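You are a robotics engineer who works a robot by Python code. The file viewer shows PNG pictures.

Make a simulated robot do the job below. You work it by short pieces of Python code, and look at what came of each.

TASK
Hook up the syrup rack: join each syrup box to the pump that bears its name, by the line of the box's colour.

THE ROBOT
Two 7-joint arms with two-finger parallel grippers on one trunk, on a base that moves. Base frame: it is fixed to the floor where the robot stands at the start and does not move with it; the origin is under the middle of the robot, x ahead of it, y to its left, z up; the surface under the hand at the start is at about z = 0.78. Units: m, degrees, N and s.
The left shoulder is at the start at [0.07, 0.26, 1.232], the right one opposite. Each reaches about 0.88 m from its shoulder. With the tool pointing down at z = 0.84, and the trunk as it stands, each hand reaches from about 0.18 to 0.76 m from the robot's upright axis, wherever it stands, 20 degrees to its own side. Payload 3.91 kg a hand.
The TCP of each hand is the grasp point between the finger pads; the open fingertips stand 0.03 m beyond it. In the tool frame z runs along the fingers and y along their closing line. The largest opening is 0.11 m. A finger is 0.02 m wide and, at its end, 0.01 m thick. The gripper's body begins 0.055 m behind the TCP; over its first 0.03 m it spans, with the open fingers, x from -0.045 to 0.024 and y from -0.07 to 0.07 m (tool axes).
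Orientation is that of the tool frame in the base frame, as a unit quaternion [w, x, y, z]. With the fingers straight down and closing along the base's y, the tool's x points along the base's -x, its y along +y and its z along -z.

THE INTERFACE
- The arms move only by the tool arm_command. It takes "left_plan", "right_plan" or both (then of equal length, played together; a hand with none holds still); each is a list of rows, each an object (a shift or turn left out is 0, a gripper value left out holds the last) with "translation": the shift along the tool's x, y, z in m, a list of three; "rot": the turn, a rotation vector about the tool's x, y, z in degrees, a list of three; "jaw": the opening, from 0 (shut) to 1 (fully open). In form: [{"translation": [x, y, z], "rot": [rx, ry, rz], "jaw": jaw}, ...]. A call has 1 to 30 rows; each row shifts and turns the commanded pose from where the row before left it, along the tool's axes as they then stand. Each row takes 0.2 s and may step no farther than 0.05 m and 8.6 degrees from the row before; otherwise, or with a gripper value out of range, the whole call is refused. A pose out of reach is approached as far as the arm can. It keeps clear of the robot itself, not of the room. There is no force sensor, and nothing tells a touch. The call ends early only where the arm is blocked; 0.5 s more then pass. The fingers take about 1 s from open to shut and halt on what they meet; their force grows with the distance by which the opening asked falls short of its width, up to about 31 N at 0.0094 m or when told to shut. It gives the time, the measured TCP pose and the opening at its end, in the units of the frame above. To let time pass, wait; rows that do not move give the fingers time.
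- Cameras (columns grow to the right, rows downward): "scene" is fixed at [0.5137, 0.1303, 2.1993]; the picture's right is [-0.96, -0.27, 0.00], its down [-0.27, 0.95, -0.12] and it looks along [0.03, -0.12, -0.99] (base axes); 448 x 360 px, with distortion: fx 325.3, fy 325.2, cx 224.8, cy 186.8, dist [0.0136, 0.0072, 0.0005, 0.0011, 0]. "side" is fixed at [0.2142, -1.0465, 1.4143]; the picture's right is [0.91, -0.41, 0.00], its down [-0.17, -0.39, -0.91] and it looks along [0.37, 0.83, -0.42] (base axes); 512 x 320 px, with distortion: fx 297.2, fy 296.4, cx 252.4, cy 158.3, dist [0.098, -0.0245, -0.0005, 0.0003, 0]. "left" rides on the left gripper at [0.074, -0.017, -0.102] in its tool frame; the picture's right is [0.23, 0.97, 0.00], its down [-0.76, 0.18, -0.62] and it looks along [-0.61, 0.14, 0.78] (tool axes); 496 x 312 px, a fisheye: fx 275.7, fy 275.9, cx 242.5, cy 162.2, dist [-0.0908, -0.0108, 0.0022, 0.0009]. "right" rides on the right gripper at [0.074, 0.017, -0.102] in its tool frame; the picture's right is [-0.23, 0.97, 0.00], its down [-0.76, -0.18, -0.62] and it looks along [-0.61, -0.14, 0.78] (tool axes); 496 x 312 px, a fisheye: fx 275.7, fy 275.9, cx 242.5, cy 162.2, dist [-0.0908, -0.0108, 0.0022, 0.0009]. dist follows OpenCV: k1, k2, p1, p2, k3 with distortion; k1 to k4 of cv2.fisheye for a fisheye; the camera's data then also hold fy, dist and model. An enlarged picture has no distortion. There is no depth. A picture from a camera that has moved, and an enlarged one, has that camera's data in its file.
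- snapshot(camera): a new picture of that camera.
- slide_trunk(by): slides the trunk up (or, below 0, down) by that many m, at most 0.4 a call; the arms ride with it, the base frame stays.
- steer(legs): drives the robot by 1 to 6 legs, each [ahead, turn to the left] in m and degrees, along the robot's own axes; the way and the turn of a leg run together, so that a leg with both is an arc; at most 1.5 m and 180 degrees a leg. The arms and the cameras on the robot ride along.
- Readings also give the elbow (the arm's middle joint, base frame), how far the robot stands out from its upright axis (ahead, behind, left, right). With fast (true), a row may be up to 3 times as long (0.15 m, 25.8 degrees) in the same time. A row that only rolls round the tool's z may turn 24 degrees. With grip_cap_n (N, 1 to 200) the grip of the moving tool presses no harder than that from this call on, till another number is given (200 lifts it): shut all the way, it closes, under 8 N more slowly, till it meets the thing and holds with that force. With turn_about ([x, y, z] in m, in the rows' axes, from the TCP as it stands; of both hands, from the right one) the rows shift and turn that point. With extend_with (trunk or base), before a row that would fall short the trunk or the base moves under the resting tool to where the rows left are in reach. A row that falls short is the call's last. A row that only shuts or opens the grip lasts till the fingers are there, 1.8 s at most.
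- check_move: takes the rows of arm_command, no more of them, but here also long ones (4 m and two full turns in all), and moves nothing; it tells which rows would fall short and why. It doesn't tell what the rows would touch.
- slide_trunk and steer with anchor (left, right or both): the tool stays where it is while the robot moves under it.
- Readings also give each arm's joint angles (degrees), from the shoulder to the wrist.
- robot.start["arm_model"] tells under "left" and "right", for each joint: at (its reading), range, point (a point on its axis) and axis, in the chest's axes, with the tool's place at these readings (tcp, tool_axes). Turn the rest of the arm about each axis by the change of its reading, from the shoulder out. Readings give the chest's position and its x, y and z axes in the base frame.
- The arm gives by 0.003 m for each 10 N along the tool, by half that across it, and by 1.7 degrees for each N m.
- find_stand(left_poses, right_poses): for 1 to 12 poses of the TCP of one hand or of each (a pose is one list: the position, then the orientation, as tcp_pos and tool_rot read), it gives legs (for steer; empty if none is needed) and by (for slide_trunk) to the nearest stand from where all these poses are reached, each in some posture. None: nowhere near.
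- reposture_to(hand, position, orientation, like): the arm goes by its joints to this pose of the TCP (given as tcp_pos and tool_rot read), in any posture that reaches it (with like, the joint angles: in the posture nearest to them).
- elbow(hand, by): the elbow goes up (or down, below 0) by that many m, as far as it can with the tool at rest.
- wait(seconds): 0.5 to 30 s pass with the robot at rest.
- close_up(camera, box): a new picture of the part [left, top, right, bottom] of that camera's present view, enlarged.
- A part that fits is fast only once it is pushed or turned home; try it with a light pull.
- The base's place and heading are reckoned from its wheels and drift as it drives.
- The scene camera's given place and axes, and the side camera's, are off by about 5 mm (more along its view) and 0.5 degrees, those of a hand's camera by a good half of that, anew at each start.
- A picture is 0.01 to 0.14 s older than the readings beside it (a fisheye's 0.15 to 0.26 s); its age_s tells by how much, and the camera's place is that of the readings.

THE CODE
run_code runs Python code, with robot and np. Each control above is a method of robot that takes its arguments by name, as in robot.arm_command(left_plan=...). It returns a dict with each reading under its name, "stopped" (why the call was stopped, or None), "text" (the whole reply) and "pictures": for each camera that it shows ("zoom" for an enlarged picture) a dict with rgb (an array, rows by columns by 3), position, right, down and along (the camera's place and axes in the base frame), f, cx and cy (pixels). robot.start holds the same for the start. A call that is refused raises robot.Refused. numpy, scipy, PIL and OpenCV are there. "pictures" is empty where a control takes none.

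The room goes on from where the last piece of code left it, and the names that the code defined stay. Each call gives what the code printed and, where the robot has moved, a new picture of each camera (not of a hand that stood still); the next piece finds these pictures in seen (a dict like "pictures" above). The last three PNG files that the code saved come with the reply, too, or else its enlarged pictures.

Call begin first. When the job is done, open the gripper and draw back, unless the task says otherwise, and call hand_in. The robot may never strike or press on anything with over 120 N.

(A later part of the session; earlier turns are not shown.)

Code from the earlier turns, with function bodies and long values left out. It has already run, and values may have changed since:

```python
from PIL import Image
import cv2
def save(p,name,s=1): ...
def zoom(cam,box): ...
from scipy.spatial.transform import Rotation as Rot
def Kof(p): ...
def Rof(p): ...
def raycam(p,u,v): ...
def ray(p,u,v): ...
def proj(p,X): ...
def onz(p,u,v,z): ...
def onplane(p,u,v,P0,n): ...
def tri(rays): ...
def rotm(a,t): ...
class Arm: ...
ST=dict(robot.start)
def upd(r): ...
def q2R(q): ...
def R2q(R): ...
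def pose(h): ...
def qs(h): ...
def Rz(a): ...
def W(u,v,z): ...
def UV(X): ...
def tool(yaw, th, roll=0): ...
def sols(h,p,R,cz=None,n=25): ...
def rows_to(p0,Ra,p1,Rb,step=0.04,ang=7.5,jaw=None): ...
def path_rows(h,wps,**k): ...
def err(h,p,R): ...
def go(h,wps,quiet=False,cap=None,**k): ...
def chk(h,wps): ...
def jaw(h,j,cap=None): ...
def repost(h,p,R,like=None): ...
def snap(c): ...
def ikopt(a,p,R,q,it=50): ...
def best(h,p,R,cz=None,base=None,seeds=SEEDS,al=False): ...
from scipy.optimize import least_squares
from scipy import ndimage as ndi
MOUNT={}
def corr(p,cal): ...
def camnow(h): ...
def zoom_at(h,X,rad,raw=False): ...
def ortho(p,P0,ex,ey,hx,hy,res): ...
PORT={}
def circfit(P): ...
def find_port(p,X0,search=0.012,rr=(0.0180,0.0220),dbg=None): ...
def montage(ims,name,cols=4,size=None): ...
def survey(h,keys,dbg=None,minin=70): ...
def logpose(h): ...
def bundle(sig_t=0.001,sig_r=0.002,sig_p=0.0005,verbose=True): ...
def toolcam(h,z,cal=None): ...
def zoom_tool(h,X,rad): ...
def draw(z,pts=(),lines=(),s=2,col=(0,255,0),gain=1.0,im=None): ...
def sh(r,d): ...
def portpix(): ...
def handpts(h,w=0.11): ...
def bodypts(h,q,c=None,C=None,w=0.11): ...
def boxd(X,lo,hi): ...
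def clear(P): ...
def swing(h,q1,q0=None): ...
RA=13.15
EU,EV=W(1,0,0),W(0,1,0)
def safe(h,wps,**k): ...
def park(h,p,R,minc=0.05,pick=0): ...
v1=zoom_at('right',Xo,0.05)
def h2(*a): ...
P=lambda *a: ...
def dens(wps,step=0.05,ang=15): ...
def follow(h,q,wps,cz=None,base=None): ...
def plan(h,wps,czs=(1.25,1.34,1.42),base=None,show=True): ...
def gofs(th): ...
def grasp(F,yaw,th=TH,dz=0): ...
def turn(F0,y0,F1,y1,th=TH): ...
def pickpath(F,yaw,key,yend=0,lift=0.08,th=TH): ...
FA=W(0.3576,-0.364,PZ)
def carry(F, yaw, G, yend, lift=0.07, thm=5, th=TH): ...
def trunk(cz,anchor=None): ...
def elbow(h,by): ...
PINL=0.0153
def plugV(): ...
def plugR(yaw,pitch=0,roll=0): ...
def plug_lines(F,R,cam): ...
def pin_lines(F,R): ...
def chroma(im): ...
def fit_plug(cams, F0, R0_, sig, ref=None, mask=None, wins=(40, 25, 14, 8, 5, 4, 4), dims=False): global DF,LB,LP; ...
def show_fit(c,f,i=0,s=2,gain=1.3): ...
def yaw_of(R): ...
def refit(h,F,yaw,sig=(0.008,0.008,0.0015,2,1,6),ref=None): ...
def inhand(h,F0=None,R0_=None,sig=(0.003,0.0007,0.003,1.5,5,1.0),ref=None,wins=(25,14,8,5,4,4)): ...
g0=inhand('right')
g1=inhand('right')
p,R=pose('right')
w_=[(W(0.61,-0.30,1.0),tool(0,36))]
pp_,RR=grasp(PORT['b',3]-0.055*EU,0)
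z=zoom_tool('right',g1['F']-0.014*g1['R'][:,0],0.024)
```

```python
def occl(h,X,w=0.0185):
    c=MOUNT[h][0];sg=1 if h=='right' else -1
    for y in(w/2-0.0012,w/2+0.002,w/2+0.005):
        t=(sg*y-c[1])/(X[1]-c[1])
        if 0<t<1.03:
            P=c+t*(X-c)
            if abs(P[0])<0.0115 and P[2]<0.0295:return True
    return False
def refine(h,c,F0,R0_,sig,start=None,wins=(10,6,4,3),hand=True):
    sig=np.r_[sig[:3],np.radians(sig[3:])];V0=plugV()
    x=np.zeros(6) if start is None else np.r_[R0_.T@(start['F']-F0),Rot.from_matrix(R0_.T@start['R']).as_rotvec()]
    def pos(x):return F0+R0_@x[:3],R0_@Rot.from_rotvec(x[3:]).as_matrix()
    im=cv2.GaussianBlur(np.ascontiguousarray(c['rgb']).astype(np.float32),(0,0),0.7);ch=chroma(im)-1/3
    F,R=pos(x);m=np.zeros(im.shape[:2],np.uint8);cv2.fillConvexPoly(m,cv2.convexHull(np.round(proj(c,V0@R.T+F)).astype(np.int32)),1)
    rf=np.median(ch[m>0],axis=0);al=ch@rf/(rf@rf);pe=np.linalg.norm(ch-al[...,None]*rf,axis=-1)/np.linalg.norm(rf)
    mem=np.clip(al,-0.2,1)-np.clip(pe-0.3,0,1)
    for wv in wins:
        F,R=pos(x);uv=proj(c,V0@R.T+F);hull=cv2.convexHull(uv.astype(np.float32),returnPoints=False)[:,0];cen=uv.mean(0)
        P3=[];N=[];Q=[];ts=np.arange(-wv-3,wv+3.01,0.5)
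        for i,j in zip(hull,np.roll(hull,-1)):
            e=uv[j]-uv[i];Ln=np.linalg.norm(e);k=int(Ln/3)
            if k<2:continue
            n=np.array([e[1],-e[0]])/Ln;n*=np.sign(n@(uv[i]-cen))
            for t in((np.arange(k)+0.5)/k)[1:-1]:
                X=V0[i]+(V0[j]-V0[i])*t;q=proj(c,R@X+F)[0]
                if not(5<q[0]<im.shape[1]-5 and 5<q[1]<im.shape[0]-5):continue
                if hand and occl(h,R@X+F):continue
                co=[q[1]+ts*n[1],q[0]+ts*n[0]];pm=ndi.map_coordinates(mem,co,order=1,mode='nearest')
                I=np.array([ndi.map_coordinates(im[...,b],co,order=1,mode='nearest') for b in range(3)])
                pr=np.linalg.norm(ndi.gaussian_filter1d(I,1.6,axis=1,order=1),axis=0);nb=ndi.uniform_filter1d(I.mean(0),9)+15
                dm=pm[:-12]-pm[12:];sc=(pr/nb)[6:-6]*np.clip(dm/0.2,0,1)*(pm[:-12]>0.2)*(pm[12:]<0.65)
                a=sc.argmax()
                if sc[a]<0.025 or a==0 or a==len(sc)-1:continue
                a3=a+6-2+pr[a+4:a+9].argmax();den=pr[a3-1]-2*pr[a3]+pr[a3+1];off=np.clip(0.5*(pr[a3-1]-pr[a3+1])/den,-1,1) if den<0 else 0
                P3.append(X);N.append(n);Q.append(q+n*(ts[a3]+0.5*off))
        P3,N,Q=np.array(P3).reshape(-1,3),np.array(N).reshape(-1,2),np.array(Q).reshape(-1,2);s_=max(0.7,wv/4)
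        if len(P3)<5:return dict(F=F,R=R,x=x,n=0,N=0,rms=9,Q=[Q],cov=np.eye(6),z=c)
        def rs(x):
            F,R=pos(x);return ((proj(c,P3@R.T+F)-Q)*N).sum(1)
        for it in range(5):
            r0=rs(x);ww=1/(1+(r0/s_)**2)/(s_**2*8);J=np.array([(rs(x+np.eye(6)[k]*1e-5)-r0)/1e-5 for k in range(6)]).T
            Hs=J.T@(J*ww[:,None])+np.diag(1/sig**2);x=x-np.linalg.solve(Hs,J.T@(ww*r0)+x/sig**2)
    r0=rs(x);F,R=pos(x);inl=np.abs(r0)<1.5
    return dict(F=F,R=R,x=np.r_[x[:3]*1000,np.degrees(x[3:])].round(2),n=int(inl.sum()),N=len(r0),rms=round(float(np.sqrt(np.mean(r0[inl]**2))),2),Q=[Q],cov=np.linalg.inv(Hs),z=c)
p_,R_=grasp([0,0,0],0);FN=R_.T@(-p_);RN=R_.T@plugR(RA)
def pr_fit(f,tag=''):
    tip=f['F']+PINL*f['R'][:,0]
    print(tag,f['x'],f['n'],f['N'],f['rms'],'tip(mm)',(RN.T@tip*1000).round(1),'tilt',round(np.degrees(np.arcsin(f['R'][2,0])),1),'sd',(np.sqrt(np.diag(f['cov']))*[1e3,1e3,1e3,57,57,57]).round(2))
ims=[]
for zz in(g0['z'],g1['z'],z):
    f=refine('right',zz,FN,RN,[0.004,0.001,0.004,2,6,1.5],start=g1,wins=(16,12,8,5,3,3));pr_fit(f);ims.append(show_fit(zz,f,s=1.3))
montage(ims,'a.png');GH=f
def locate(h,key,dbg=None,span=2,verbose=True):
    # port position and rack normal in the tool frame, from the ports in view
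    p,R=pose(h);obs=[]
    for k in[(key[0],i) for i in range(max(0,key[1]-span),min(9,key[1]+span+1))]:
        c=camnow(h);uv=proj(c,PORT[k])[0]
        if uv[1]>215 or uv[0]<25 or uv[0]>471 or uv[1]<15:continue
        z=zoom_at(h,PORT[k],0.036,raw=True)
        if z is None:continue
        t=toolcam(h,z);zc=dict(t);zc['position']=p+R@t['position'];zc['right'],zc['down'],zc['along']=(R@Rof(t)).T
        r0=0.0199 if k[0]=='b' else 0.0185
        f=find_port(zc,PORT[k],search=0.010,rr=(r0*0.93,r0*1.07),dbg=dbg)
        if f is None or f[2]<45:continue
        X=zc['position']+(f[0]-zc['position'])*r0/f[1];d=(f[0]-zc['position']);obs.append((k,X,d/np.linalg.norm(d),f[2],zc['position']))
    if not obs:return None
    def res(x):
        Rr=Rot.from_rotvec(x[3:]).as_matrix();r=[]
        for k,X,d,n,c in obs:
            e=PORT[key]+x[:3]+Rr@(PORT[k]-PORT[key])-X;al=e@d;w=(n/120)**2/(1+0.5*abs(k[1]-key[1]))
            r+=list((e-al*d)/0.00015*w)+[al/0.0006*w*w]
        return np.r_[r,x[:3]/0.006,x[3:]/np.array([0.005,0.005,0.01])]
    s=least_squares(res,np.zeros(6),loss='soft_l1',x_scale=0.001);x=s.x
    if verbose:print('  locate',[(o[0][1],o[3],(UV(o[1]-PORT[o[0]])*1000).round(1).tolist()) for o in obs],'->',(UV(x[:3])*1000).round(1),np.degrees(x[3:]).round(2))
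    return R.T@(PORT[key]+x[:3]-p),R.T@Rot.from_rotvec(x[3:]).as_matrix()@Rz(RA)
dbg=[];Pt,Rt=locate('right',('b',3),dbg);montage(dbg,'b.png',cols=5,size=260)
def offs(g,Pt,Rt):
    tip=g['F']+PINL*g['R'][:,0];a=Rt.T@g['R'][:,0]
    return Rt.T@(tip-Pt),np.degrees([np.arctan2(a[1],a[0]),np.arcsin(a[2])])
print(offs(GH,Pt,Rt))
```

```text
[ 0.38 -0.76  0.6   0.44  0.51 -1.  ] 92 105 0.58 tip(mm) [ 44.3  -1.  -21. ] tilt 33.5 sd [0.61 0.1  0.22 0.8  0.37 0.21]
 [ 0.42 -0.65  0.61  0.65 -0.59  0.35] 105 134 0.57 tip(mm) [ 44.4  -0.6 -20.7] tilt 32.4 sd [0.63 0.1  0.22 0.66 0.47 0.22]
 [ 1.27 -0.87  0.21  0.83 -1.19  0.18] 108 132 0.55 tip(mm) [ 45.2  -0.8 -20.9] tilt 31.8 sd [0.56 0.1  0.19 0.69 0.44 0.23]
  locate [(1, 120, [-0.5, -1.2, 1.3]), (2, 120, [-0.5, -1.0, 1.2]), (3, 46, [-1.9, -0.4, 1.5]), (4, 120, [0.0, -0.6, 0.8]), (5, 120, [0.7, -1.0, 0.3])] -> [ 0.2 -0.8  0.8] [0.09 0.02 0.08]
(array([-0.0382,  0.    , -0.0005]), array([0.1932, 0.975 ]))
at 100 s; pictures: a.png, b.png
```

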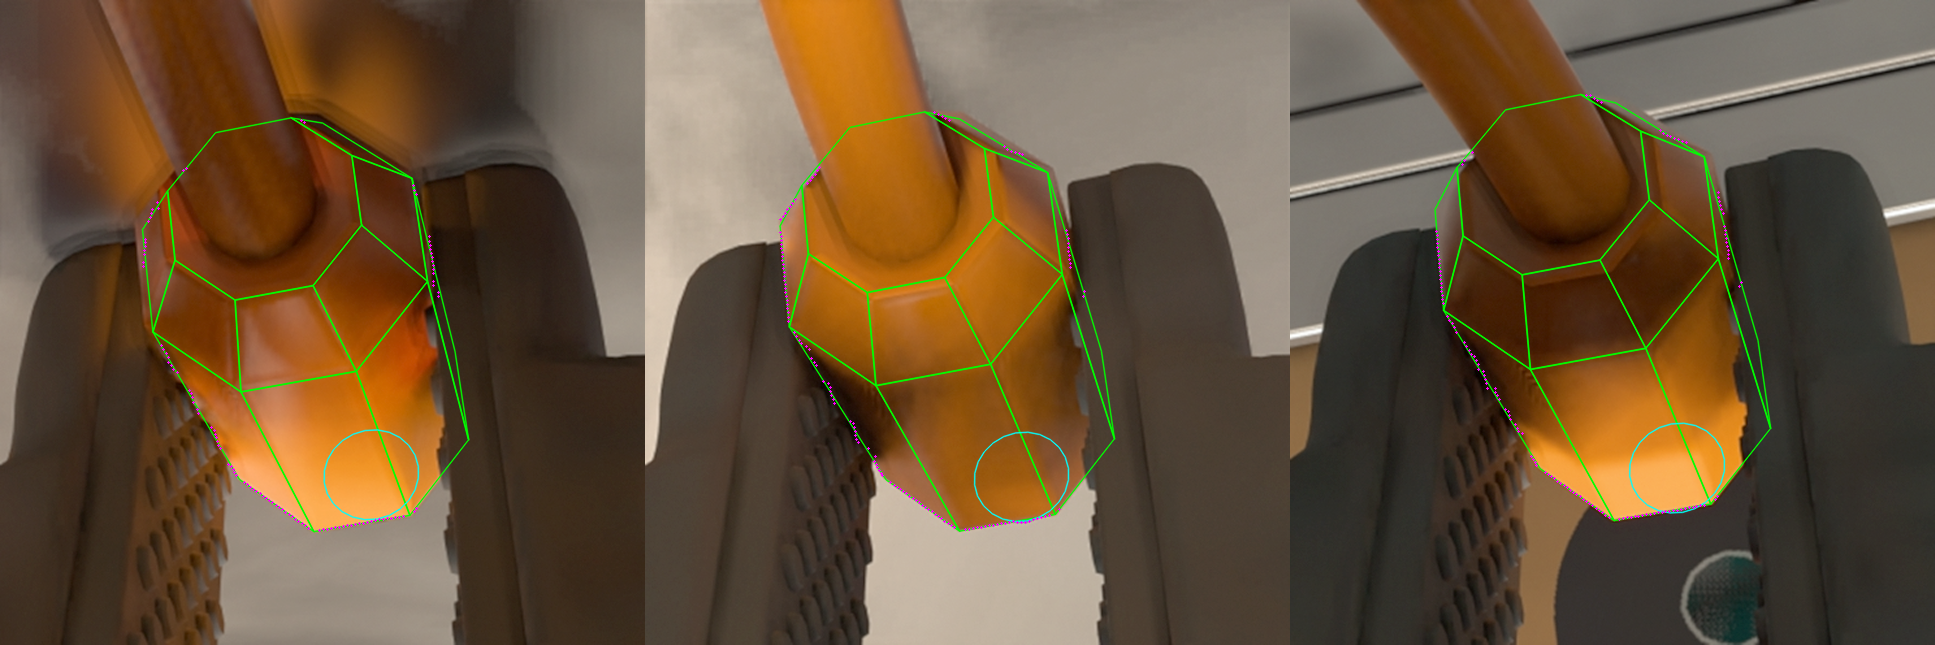

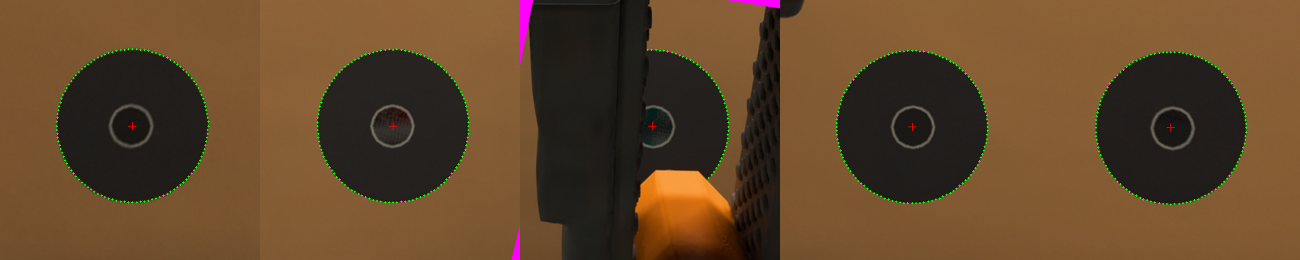

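```python
def rel(h,dp,drot=None,about=None,step=0.01,jawv=None):
    # dp, drot (rotvec deg), about: all in the tool frame
    dp=np.array(dp,float);Rr=np.eye(3) if drot is None else Rot.from_rotvec(np.radians(drot)).as_matrix()
    if about is not None:dp=dp+about-Rr@about
    rows=rows_to(np.zeros(3),np.eye(3),dp,Rr,step=step,ang=5,jaw=jawv)
    r=upd(robot.arm_command(**{h+'_plan':rows}))
    if r['stopped']:print('STOPPED',r['stopped'])
    return r
def align(h,g,Pt,Rt,gap,rot=True,step=0.01):
    tip=g['F']+PINL*g['R'][:,0];dp=Pt-gap*Rt[:,0]-tip
    dr=np.degrees(np.cross(g['R'][:,0],Rt[:,0])) if rot else None
    return rel(h,dp,dr,tip,step=step)
align('right',GH,Pt,Rt,0.006)
Pt,Rt=locate('right',('b',3));print(offs(GH,Pt,Rt))
zs=zoom_at('side',PORT['b',3],0.04);save(zs,'a.png',2)
save(zoom_tool('right',Pt-0.02*Rt[:,0],0.035),'b.png',1.5)
```

```text
locate [(2, 120, [2.6, -1.4, 1.6]), (4, 120, [2.7, -1.1, 1.6]), (5, 120, [2.8, -1.0, 1.7])] -> [ 2.9 -1.3  1.5] [-0.02 -0.    0.04]
(array([-0.0092, -0.0001, -0.0005]), array([0.2864, 0.0089]))
at 101 s; pictures: scene, right, side, a.png, b.png
```

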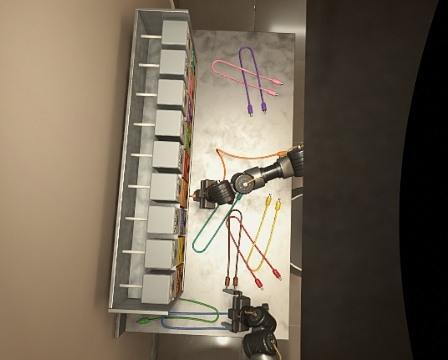

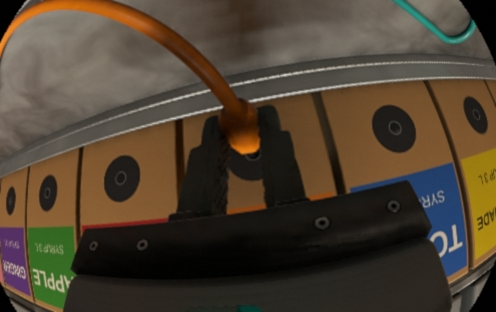

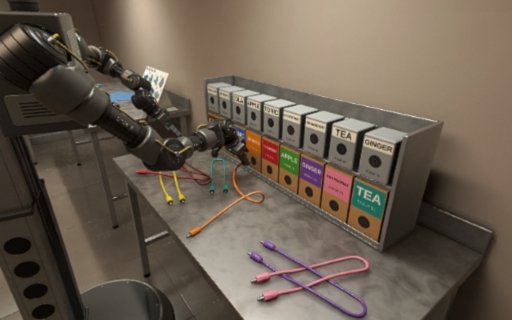

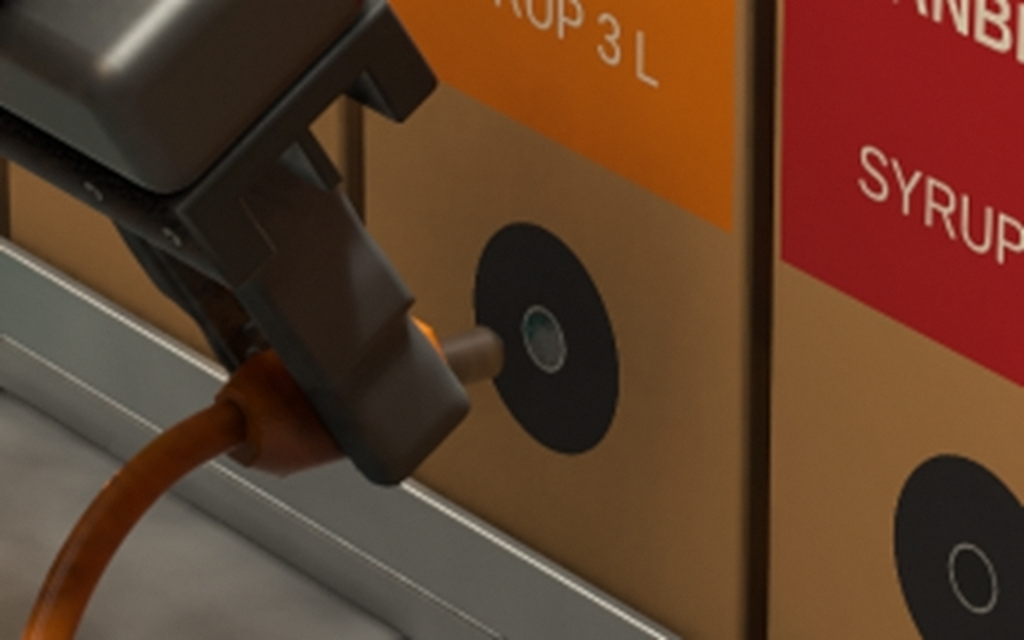

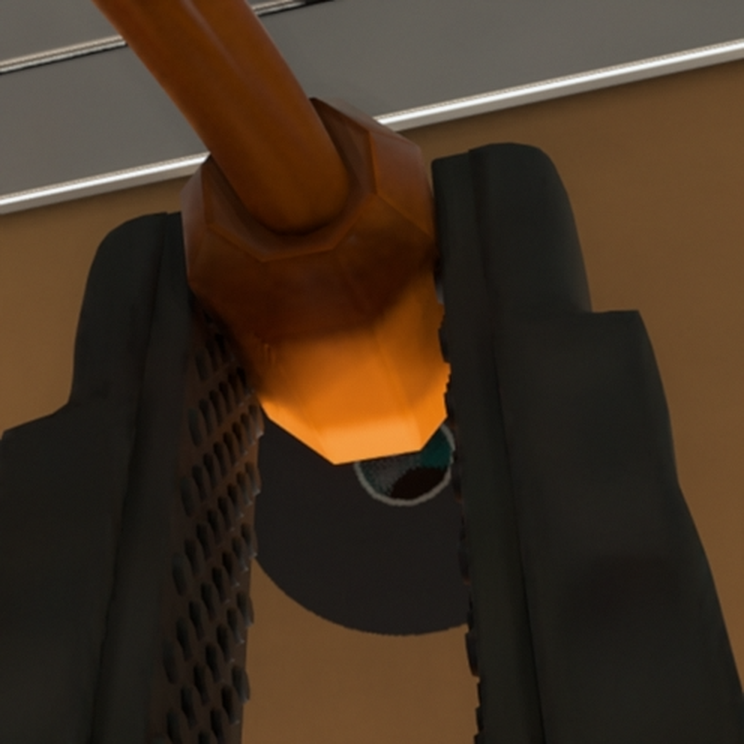

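```python
f=find_port(zs,PORT['b',3],search=0.015);print(f)
Pc=onplane(zs,*h2(545,339),PORT['b',3],EU)
X=onplane(zs,*h2(487,352),Pc,EV);print(UV(X-Pc)*1000, UV(f[0]-Pc)*1000)
o,a=offs(GH,Pt,Rt);tipw=f[0]+Rz(RA)@o
Rp=plugR(RA);im=draw(zs,lines=pin_lines(tipw-PINL*EU,Rp)+plug_lines(tipw-PINL*EU,Rp,zs),s=3,gain=1.4,pts=[f[0]])
Image.fromarray(im[300:800,250:1000]).resize((1500,1000),Image.LANCZOS).save('a.png')
```

```text
(array([0.7031, 0.0368, 0.8491]), np.float64(0.019931553593970516), 111)
[-12.0796  -0.       1.0976] [-0.     -0.0751  0.1407]
at 101 s; pictures: a.png
```

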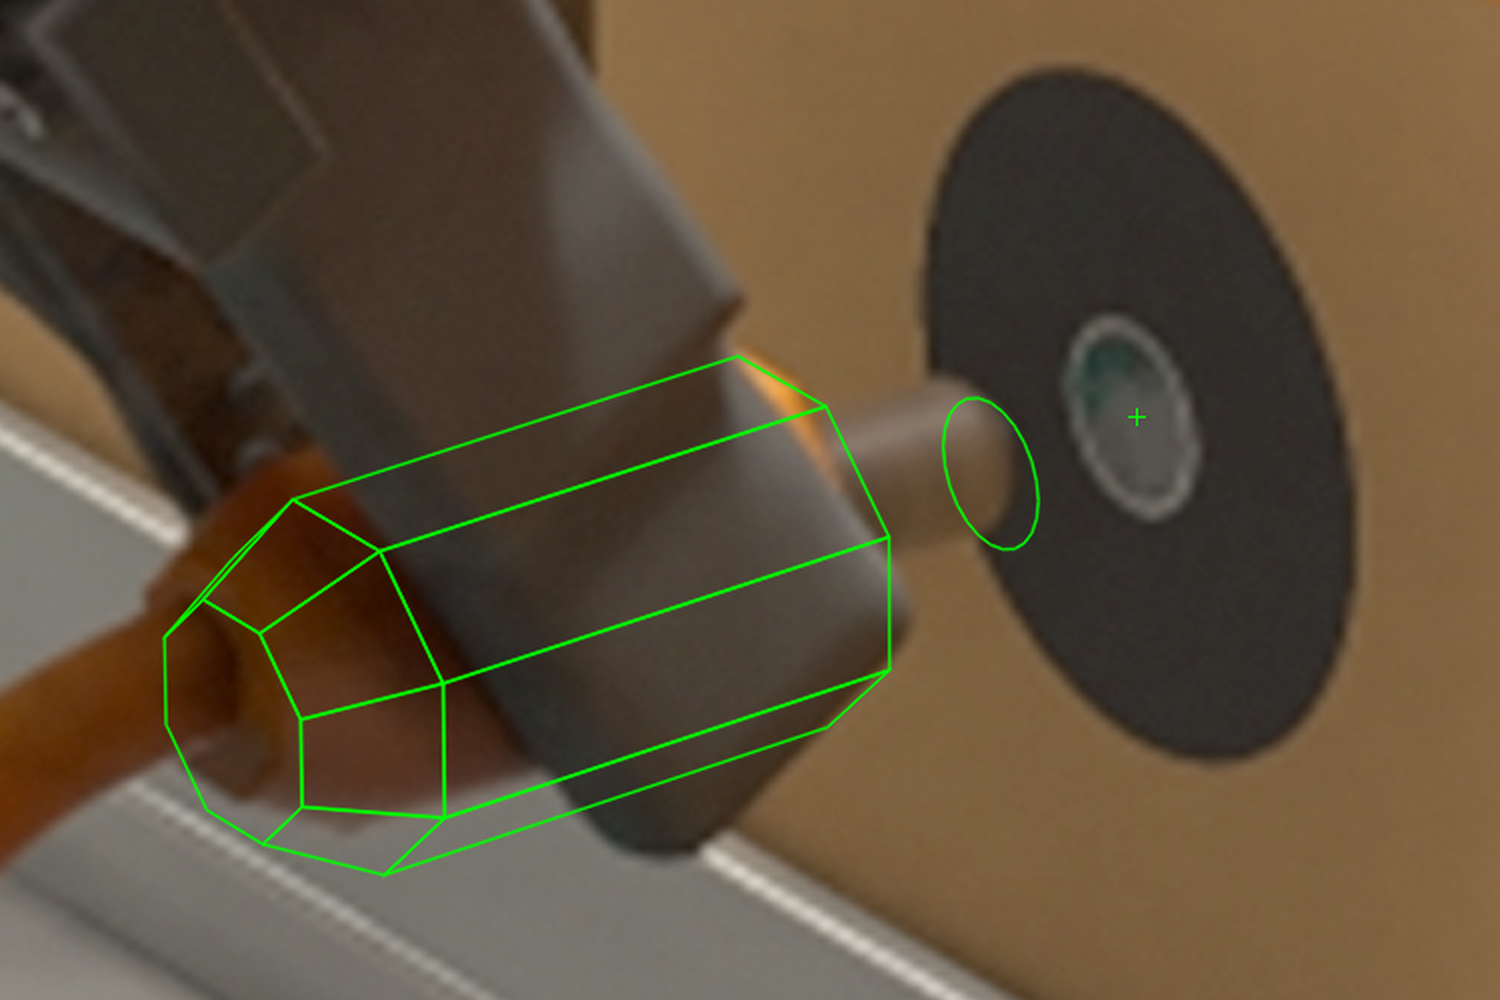

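```python
def plugVd(d):
    DF_,LP_,LB_,SR_=d;a=np.radians(22.5+45*np.arange(8));Rc=DF_/2/np.cos(np.pi/8)
    return np.array([[x_,s*Rc*np.cos(t),s*Rc*np.sin(t)] for x_,s in((0,1),(-LP_,1),(-LB_,SR_)) for t in a])
# corners clicked in the in-hand picture (2x)
clk=[(497,800),(650,776),(381,719),(372,440),(494,416),(572,317),(556,207),(272,374),(260,277),(646,236),(224,320),(238,483)]
V=plugV()@GH['R'].T+GH['F'];uv=proj(z,V);idx=[]
for c in clk:
    d=np.linalg.norm(uv-h2(*c),axis=1);idx.append(int(d.argmin()));print(c,idx[-1],(uv[idx[-1]]-h2(*c)).round(1))
clk1=[(255,319),(317,501),(268,368),(296,449),(519,209),(569,403),(538,260),(562,338),(581,222),(613,349)]
fA=fit_plug([v1],FA,plugR(RA-143),[0.01,0.01,0.002,2,1,8]);uv1=proj(v1,plugV()@fA['R'].T+fA['F']);idx1=[]
for c in clk1:
    d=np.linalg.norm(uv1-h2(*c),axis=1)+np.tile([0,0,0,0,99,99,99,99],3);idx1.append(int(d.argmin()));print(c,idx1[-1],(uv1[idx1[-1]]-h2(*c)).round(1))
def rs(x):
    V=plugVd([0.0195,x[0],x[1],x[2]])
    a=proj(z,V[idx]@(GH['R']@Rot.from_rotvec(x[6:9]).as_matrix()).T+GH['F']+GH['R']@x[3:6])-np.array([h2(*c) for c in clk])
    b=proj(v1,V[idx1]@(fA['R']@Rot.from_rotvec(x[12:15]).as_matrix()).T+fA['F']+fA['R']@x[9:12])-np.array([h2(*c) for c in clk1])
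    return np.r_[a.ravel(),b.ravel(),x[12:14]/0.01]
s=least_squares(rs,np.r_[0.03,0.037,0.65,np.zeros(12)],x_scale=np.r_[.001,.001,.01,np.full(12,.002)]);print(s.x[:3],s.x[3:6]*1000,np.degrees(s.x[6:9]),s.x[9:12]*1000,UV(fA['F']));print(s.fun.round(1))
```

```text
(497, 800) 2 [0.6 0.2]
(650, 776) 1 [-1.6 -0.5]
(381, 719) 3 [1.8 0.8]
(372, 440) 18 [-7.7 -8.9]
(494, 416) 17 [-8.8 -8.2]
(572, 317) 16 [-9.8 -5. ]
(556, 207) 23 [-8.5 -2.8]
(272, 374) 19 [-3.1 -5.8]
(260, 277) 20 [-1.8 -9.8]
(646, 236) 15 [-4.6  2.4]
(224, 320) 12 [-0.7  0.9]
(238, 483) 11 [-1.1 -3. ]
(255, 319) 3 [-1.6 -0.2]
(317, 501) 0 [-1.9  0.5]
(268, 368) 2 [-1.7  1.1]
(296, 449) 1 [-2.5 -0.2]
(519, 209) 11 [-2.1  0.4]
(569, 403) 8 [-0.8  0.1]
(538, 260) 10 [-2.5  0.5]
(562, 338) 9 [-3.3  2.9]
(581, 222) 19 [ 2.9 -0.6]
(613, 349) 16 [ 3.1 -0.9]
[0.03   0.0361 0.663 ] [-2.4833  0.2279  0.9269] [-0.8876  1.0834 -0.7983] [-0.3816  0.0778 -0.2253] [ 0.3584 -0.3631  0.7883]
[ 0.8  0.5 -0.2 -1.1 -0.   0.8 -0.8  0.2  0.4  0.  -0.2  0.9 -0.4  0.8  1.1  2.1  0.9 -4.2 -0.5 -0.1 -1.3  0.8  0.2 -0.8  0.2 -0.4  0.1  0.1  0.4
  0.7 -0.4 -0.7 -0.4 -0.4  1.2 -0.9 -0.5 -0.5 -1.2  1.8 -0.1 -0.2  0.7  0.5  0.2 -0.6]
at 101 s; pictures: none, as the robot has not moved
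```

```python
LB=0.0361;SR=0.663
G2=dict(F=GH['F']+GH['R']@(s.x[3:6]+[0,0,0.0004]),R=GH['R']@Rot.from_rotvec(s.x[6:9]).as_matrix())
print(offs(G2,Pt,Rt))
def look(h,key,g,tag=''):
    r=locate(h,key,verbose=False)
    if r is None:print('no ports seen');return None
    o,a=offs(g,*r);print(tag,'tip offset mm',(o*1000).round(1),'ang',a.round(1));return r
align('right',G2,Pt,Rt,0.003);Pt,Rt=look('right',('b',3),G2,'near')
ims=[zoom_at('side',PORT['b',3],0.03)['rgb']]
align('right',G2,Pt,Rt,-0.005,rot=False,step=0.002);Pt,Rt=look('right',('b',3),G2,'in5')
ims.append(zoom_at('side',PORT['b',3],0.03)['rgb'])
ims.append(zoom_tool('right',g1['F']-0.014*g1['R'][:,0],0.024)['rgb'])
montage(ims,'a.png',cols=3,size=420)
```

```text
(array([-0.0117, -0.0001,  0.0005]), array([-0.5014, -1.0822]))
near tip offset mm [-0.8 -0.9  0.1] ang [-0.5 -0. ]
in5 tip offset mm [ 3.  -0.5  0.2] ang [-0.4 -0. ]
at 103 s; pictures: scene, right, side
```

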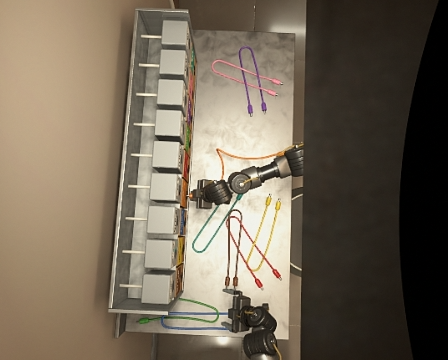

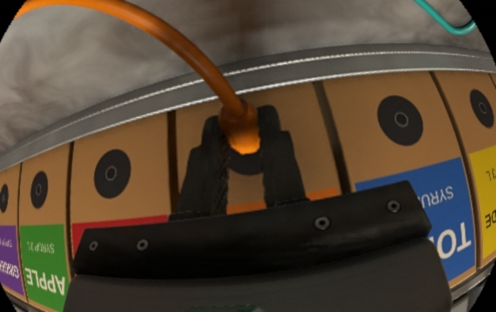

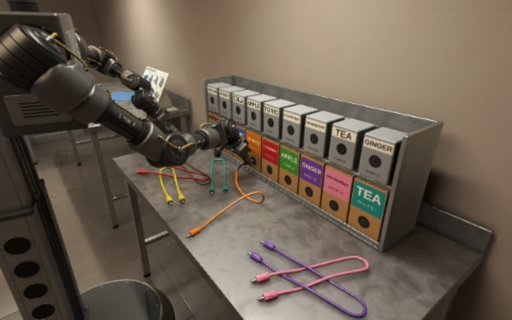

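View /workdir/runs/start0/a.png

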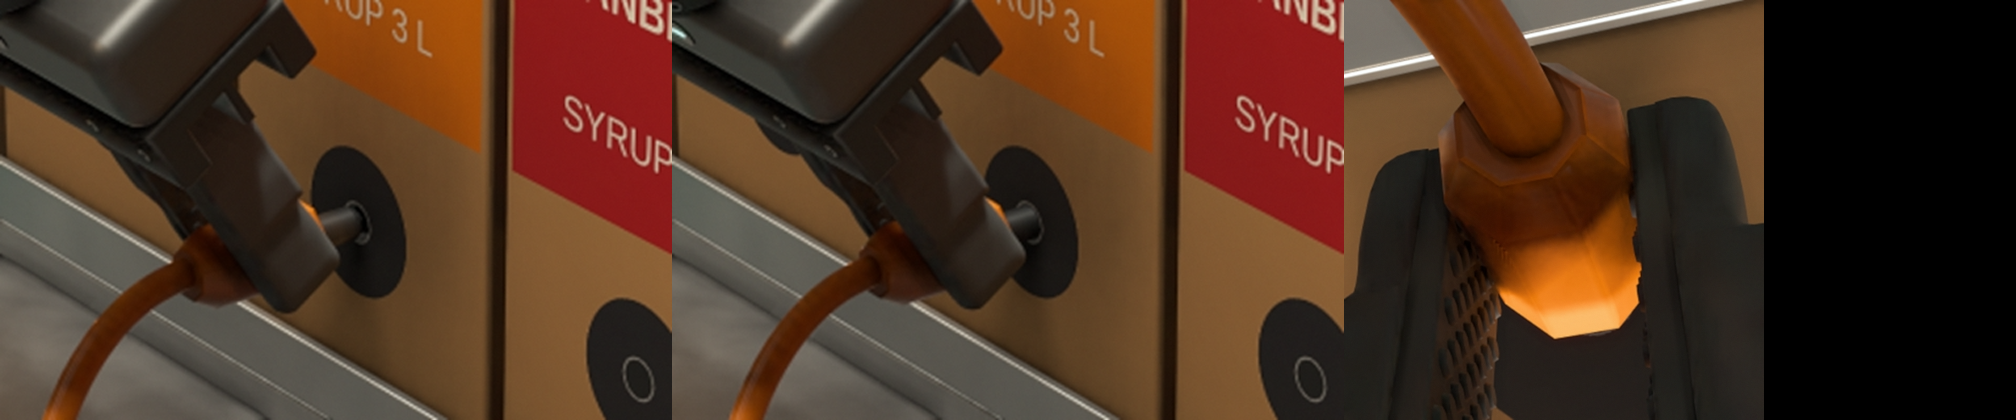

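```python
ims=[]
for i in range(2):
    o,a=offs(G2,Pt,Rt)
    d=min(0.008,PINL+0.002-o[0])
    rel('right',Rt[:,0]*d,step=0.003);Pt,Rt=look('right',('b',3),G2,'push %.1f'%(d*1000))
    ims.append(zoom_at('side',PORT['b',3],0.03)['rgb'])
zz=zoom_tool('right',g1['F']-0.014*g1['R'][:,0],0.024)
ims.append(draw(zz,lines=plug_lines(G2['F'],G2['R'],zz),s=1))
montage(ims,'i1.png',cols=3,size=420)
print(ST['right_gripper_width'])
```

```text
push 8.0 tip offset mm [10.5 -0.3  0. ] ang [-0.6 -0.4]
push 6.8 tip offset mm [14.2 -0.3 -0. ] ang [-0.1 -0.4]
0.0182
at 105 s; pictures: scene, right, side
```

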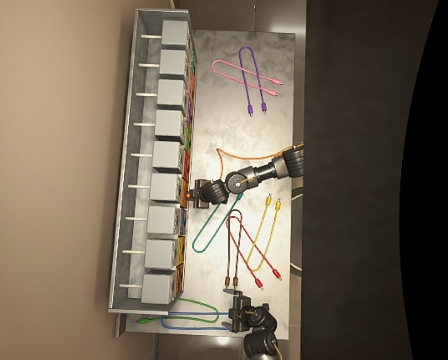

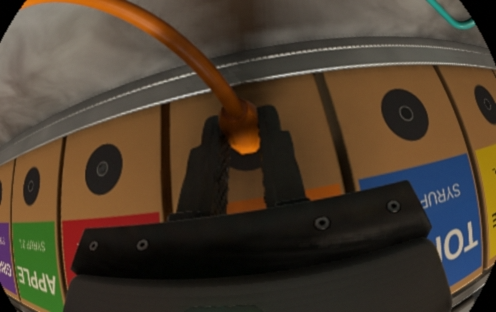

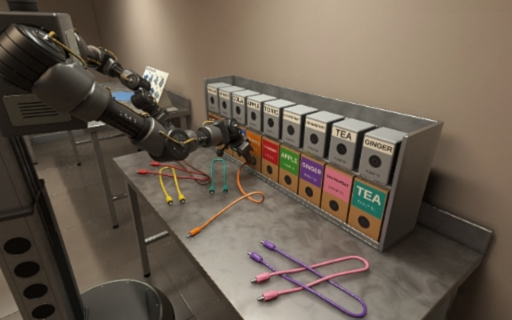

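```python
_montage=montage
def montage(ims,name,cols=4,size=None,mx=1500):
    _montage(ims,name,cols,size)
    if not ims:return
    im=Image.open(name)
    if im.width>mx: im.resize((mx,int(im.height*mx/im.width)),Image.LANCZOS).save(name)
ims=ims[1:2]
rel('right',Rt[:,0]*0.003,step=0.003);Pt,Rt=look('right',('b',3),G2,'push 3')
ims.append(zoom_at('side',PORT['b',3],0.03)['rgb'])
zz=zoom_tool('right',g1['F']-0.014*g1['R'][:,0],0.024)
ims.append(draw(zz,lines=plug_lines(G2['F'],G2['R'],zz),s=1))
montage(ims,'a.png',cols=3,size=420)
```

```text
push 3 tip offset mm [15.6 -0.3 -0.1] ang [-0.2 -0.4]
at 106 s; pictures: scene, side, a.png
```

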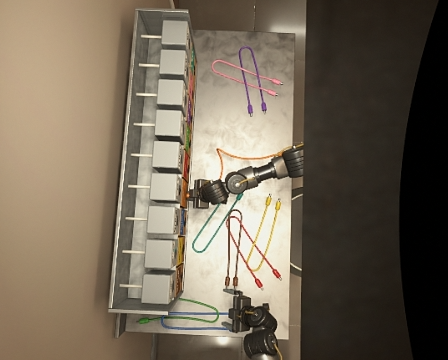

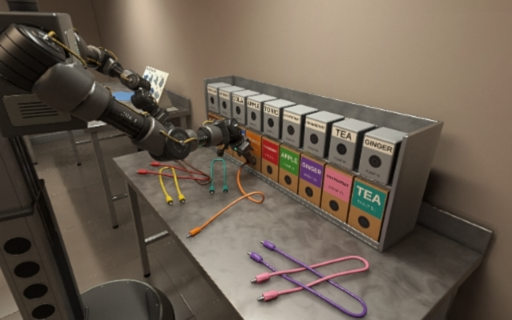

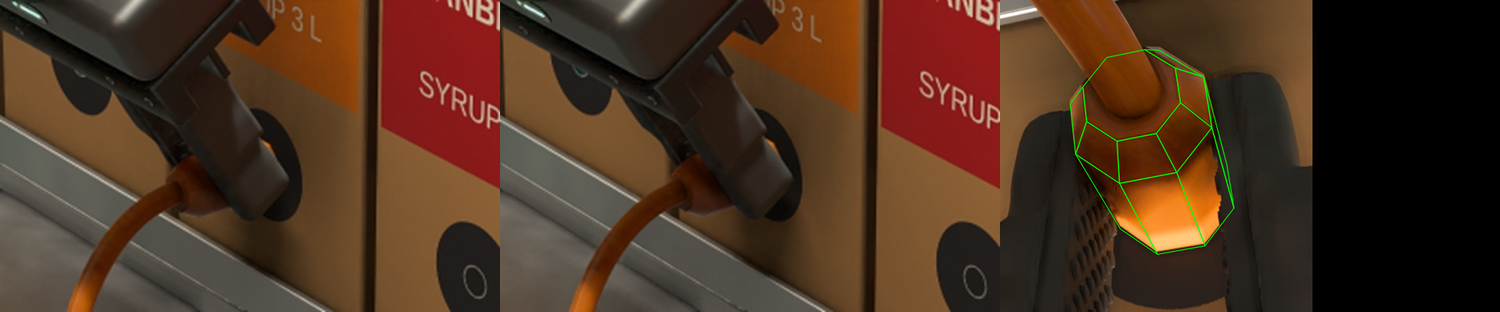

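```python
ims=[]
def shot(h,key,g,side=True):
    zz=zoom_tool(h,FN-0.014*RN[:,0],0.024);o=[draw(zz,lines=plug_lines(g['F'],g['R'],zz),s=1,gain=1.3)]
    if side:o.append(zoom_at('side',PORT[key]-0.01*EU,0.025)['rgb'][:,96:416])
    return o
rel('right',Rt[:,0]*0.003,step=0.003);Pt,Rt=look('right',('b',3),G2,'push 3');ims+=shot('right',('b',3),G2)
rel('right',-Rt[:,0]*0.004,step=0.003);Pt,Rt=look('right',('b',3),G2,'relax 4');ims+=shot('right',('b',3),G2)
print(jaw('right',0.0,cap=2))
rel('right',-Rt[:,0]*0.006,step=0.002);Pt,Rt=look('right',('b',3),G2,'pull 6');ims+=shot('right',('b',3),G2)
montage([ims[i] for i in(0,2,4,1,3,5)],'a.png',cols=3,size=496)
```

```text
push 3 tip offset mm [16.7 -0.3 -0.1] ang [-0.2 -0.5]
relax 4 tip offset mm [16.7 -0.3 -0.1] ang [-0.2 -0.4]
0.0195
pull 6 tip offset mm [18.  -0.3  0.8] ang [-0.4  0.2]
at 109 s; pictures: scene, side, a.png
```

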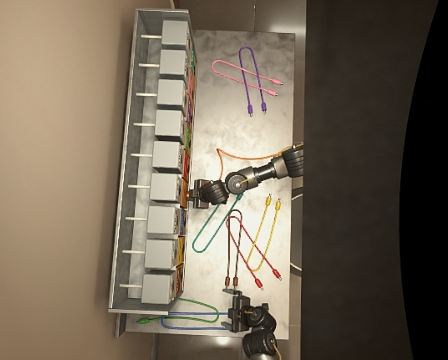

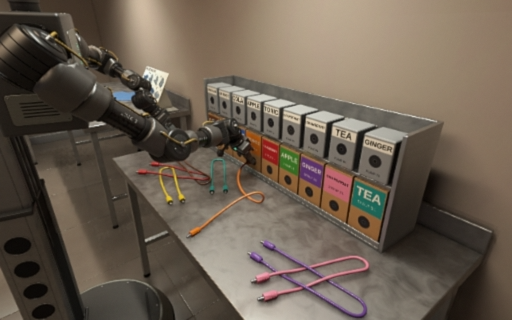

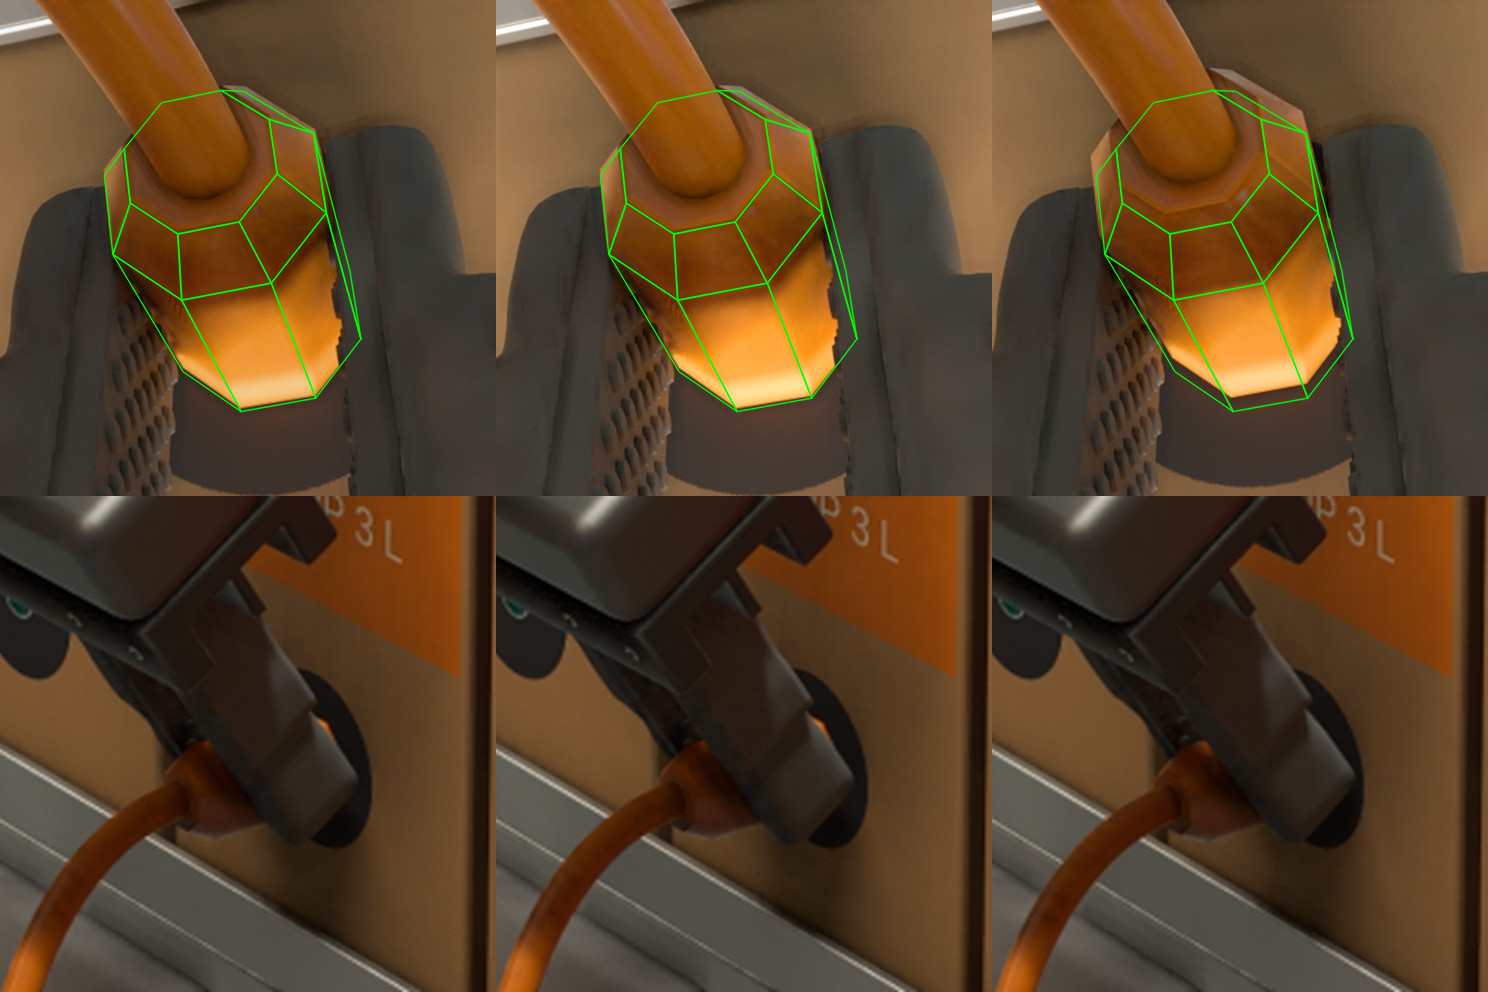

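```python
ims=[]
for i in range(2):
    rel('right',-Rt[:,0]*0.005,step=0.0025);Pt,Rt=look('right',('b',3),G2,'pull 5');ims+=shot('right',('b',3),G2);print(UV(pose('right')[0]),ST['right_gripper_width'])
montage([ims[i] for i in(0,2,1,3)],'a.png',cols=2,size=496)
```

```text
pull 5 tip offset mm [14.6 -0.3  1.1] ang [-0.5  0.2]
[ 0.6645 -0.1199  0.872 ] 0.0196
pull 5 tip offset mm [ 8.4 -0.1  1.3] ang [-0.4  0.2]
[ 0.6579 -0.1204  0.8729] 0.0196
at 111 s; pictures: scene, right, side, a.png
```

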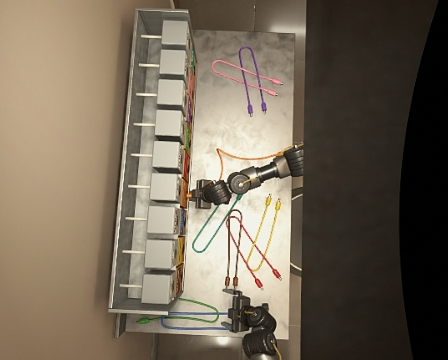

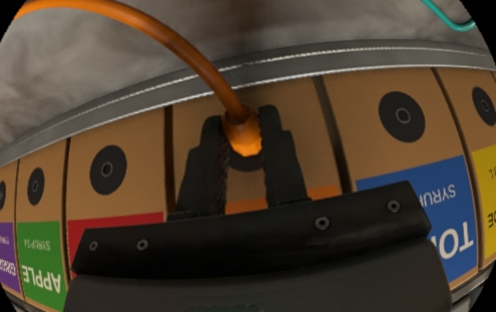

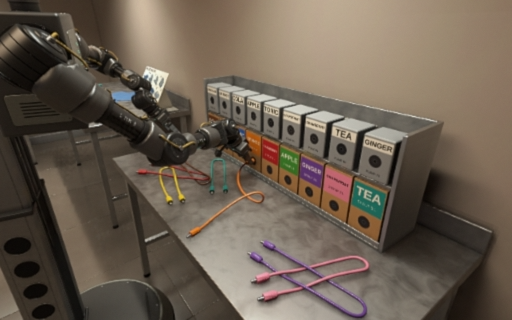

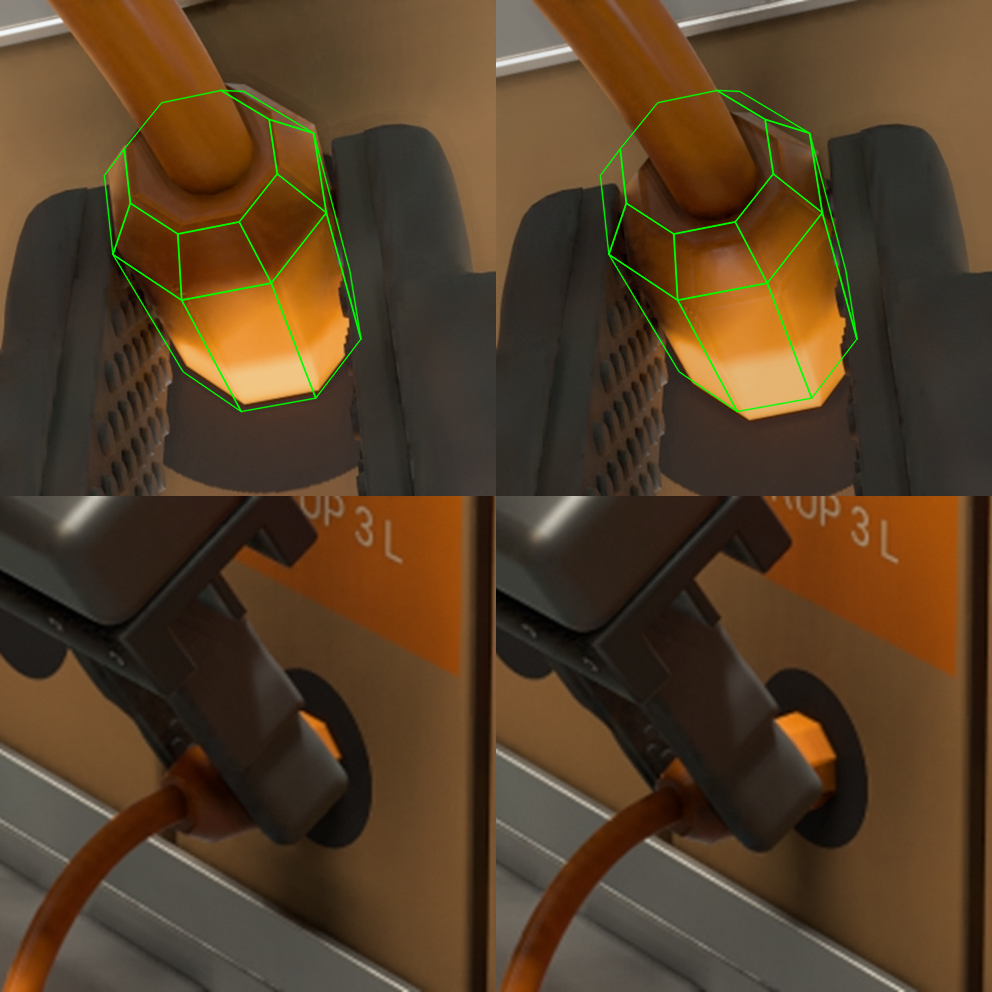

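```python
jaw('right',0.38,cap=200)
p,R=pose('right')
go('right',[(p-0.02*EU+[0,0,0.03],R),(p-0.08*EU+[0,0,0.07],R)],step=0.02)
montage([zoom_at('side',PORT['b',3]-0.02*EU,0.04)['rgb'],zoom_at('right',PORT['b',3]-0.02*EU,0.04)['rgb']],'a.png',size=500)
save(zoom('scene',[180,110,310,300]),'b.png',2)
```

```text
right err mm/deg (array([ 1.9, -0.7,  2. ]), 0.0) q [ 29.  -4. -40.  89.  -6. -84.  34.] w 0.0416
at 113 s; pictures: scene, right, side, a.png, b.png
```

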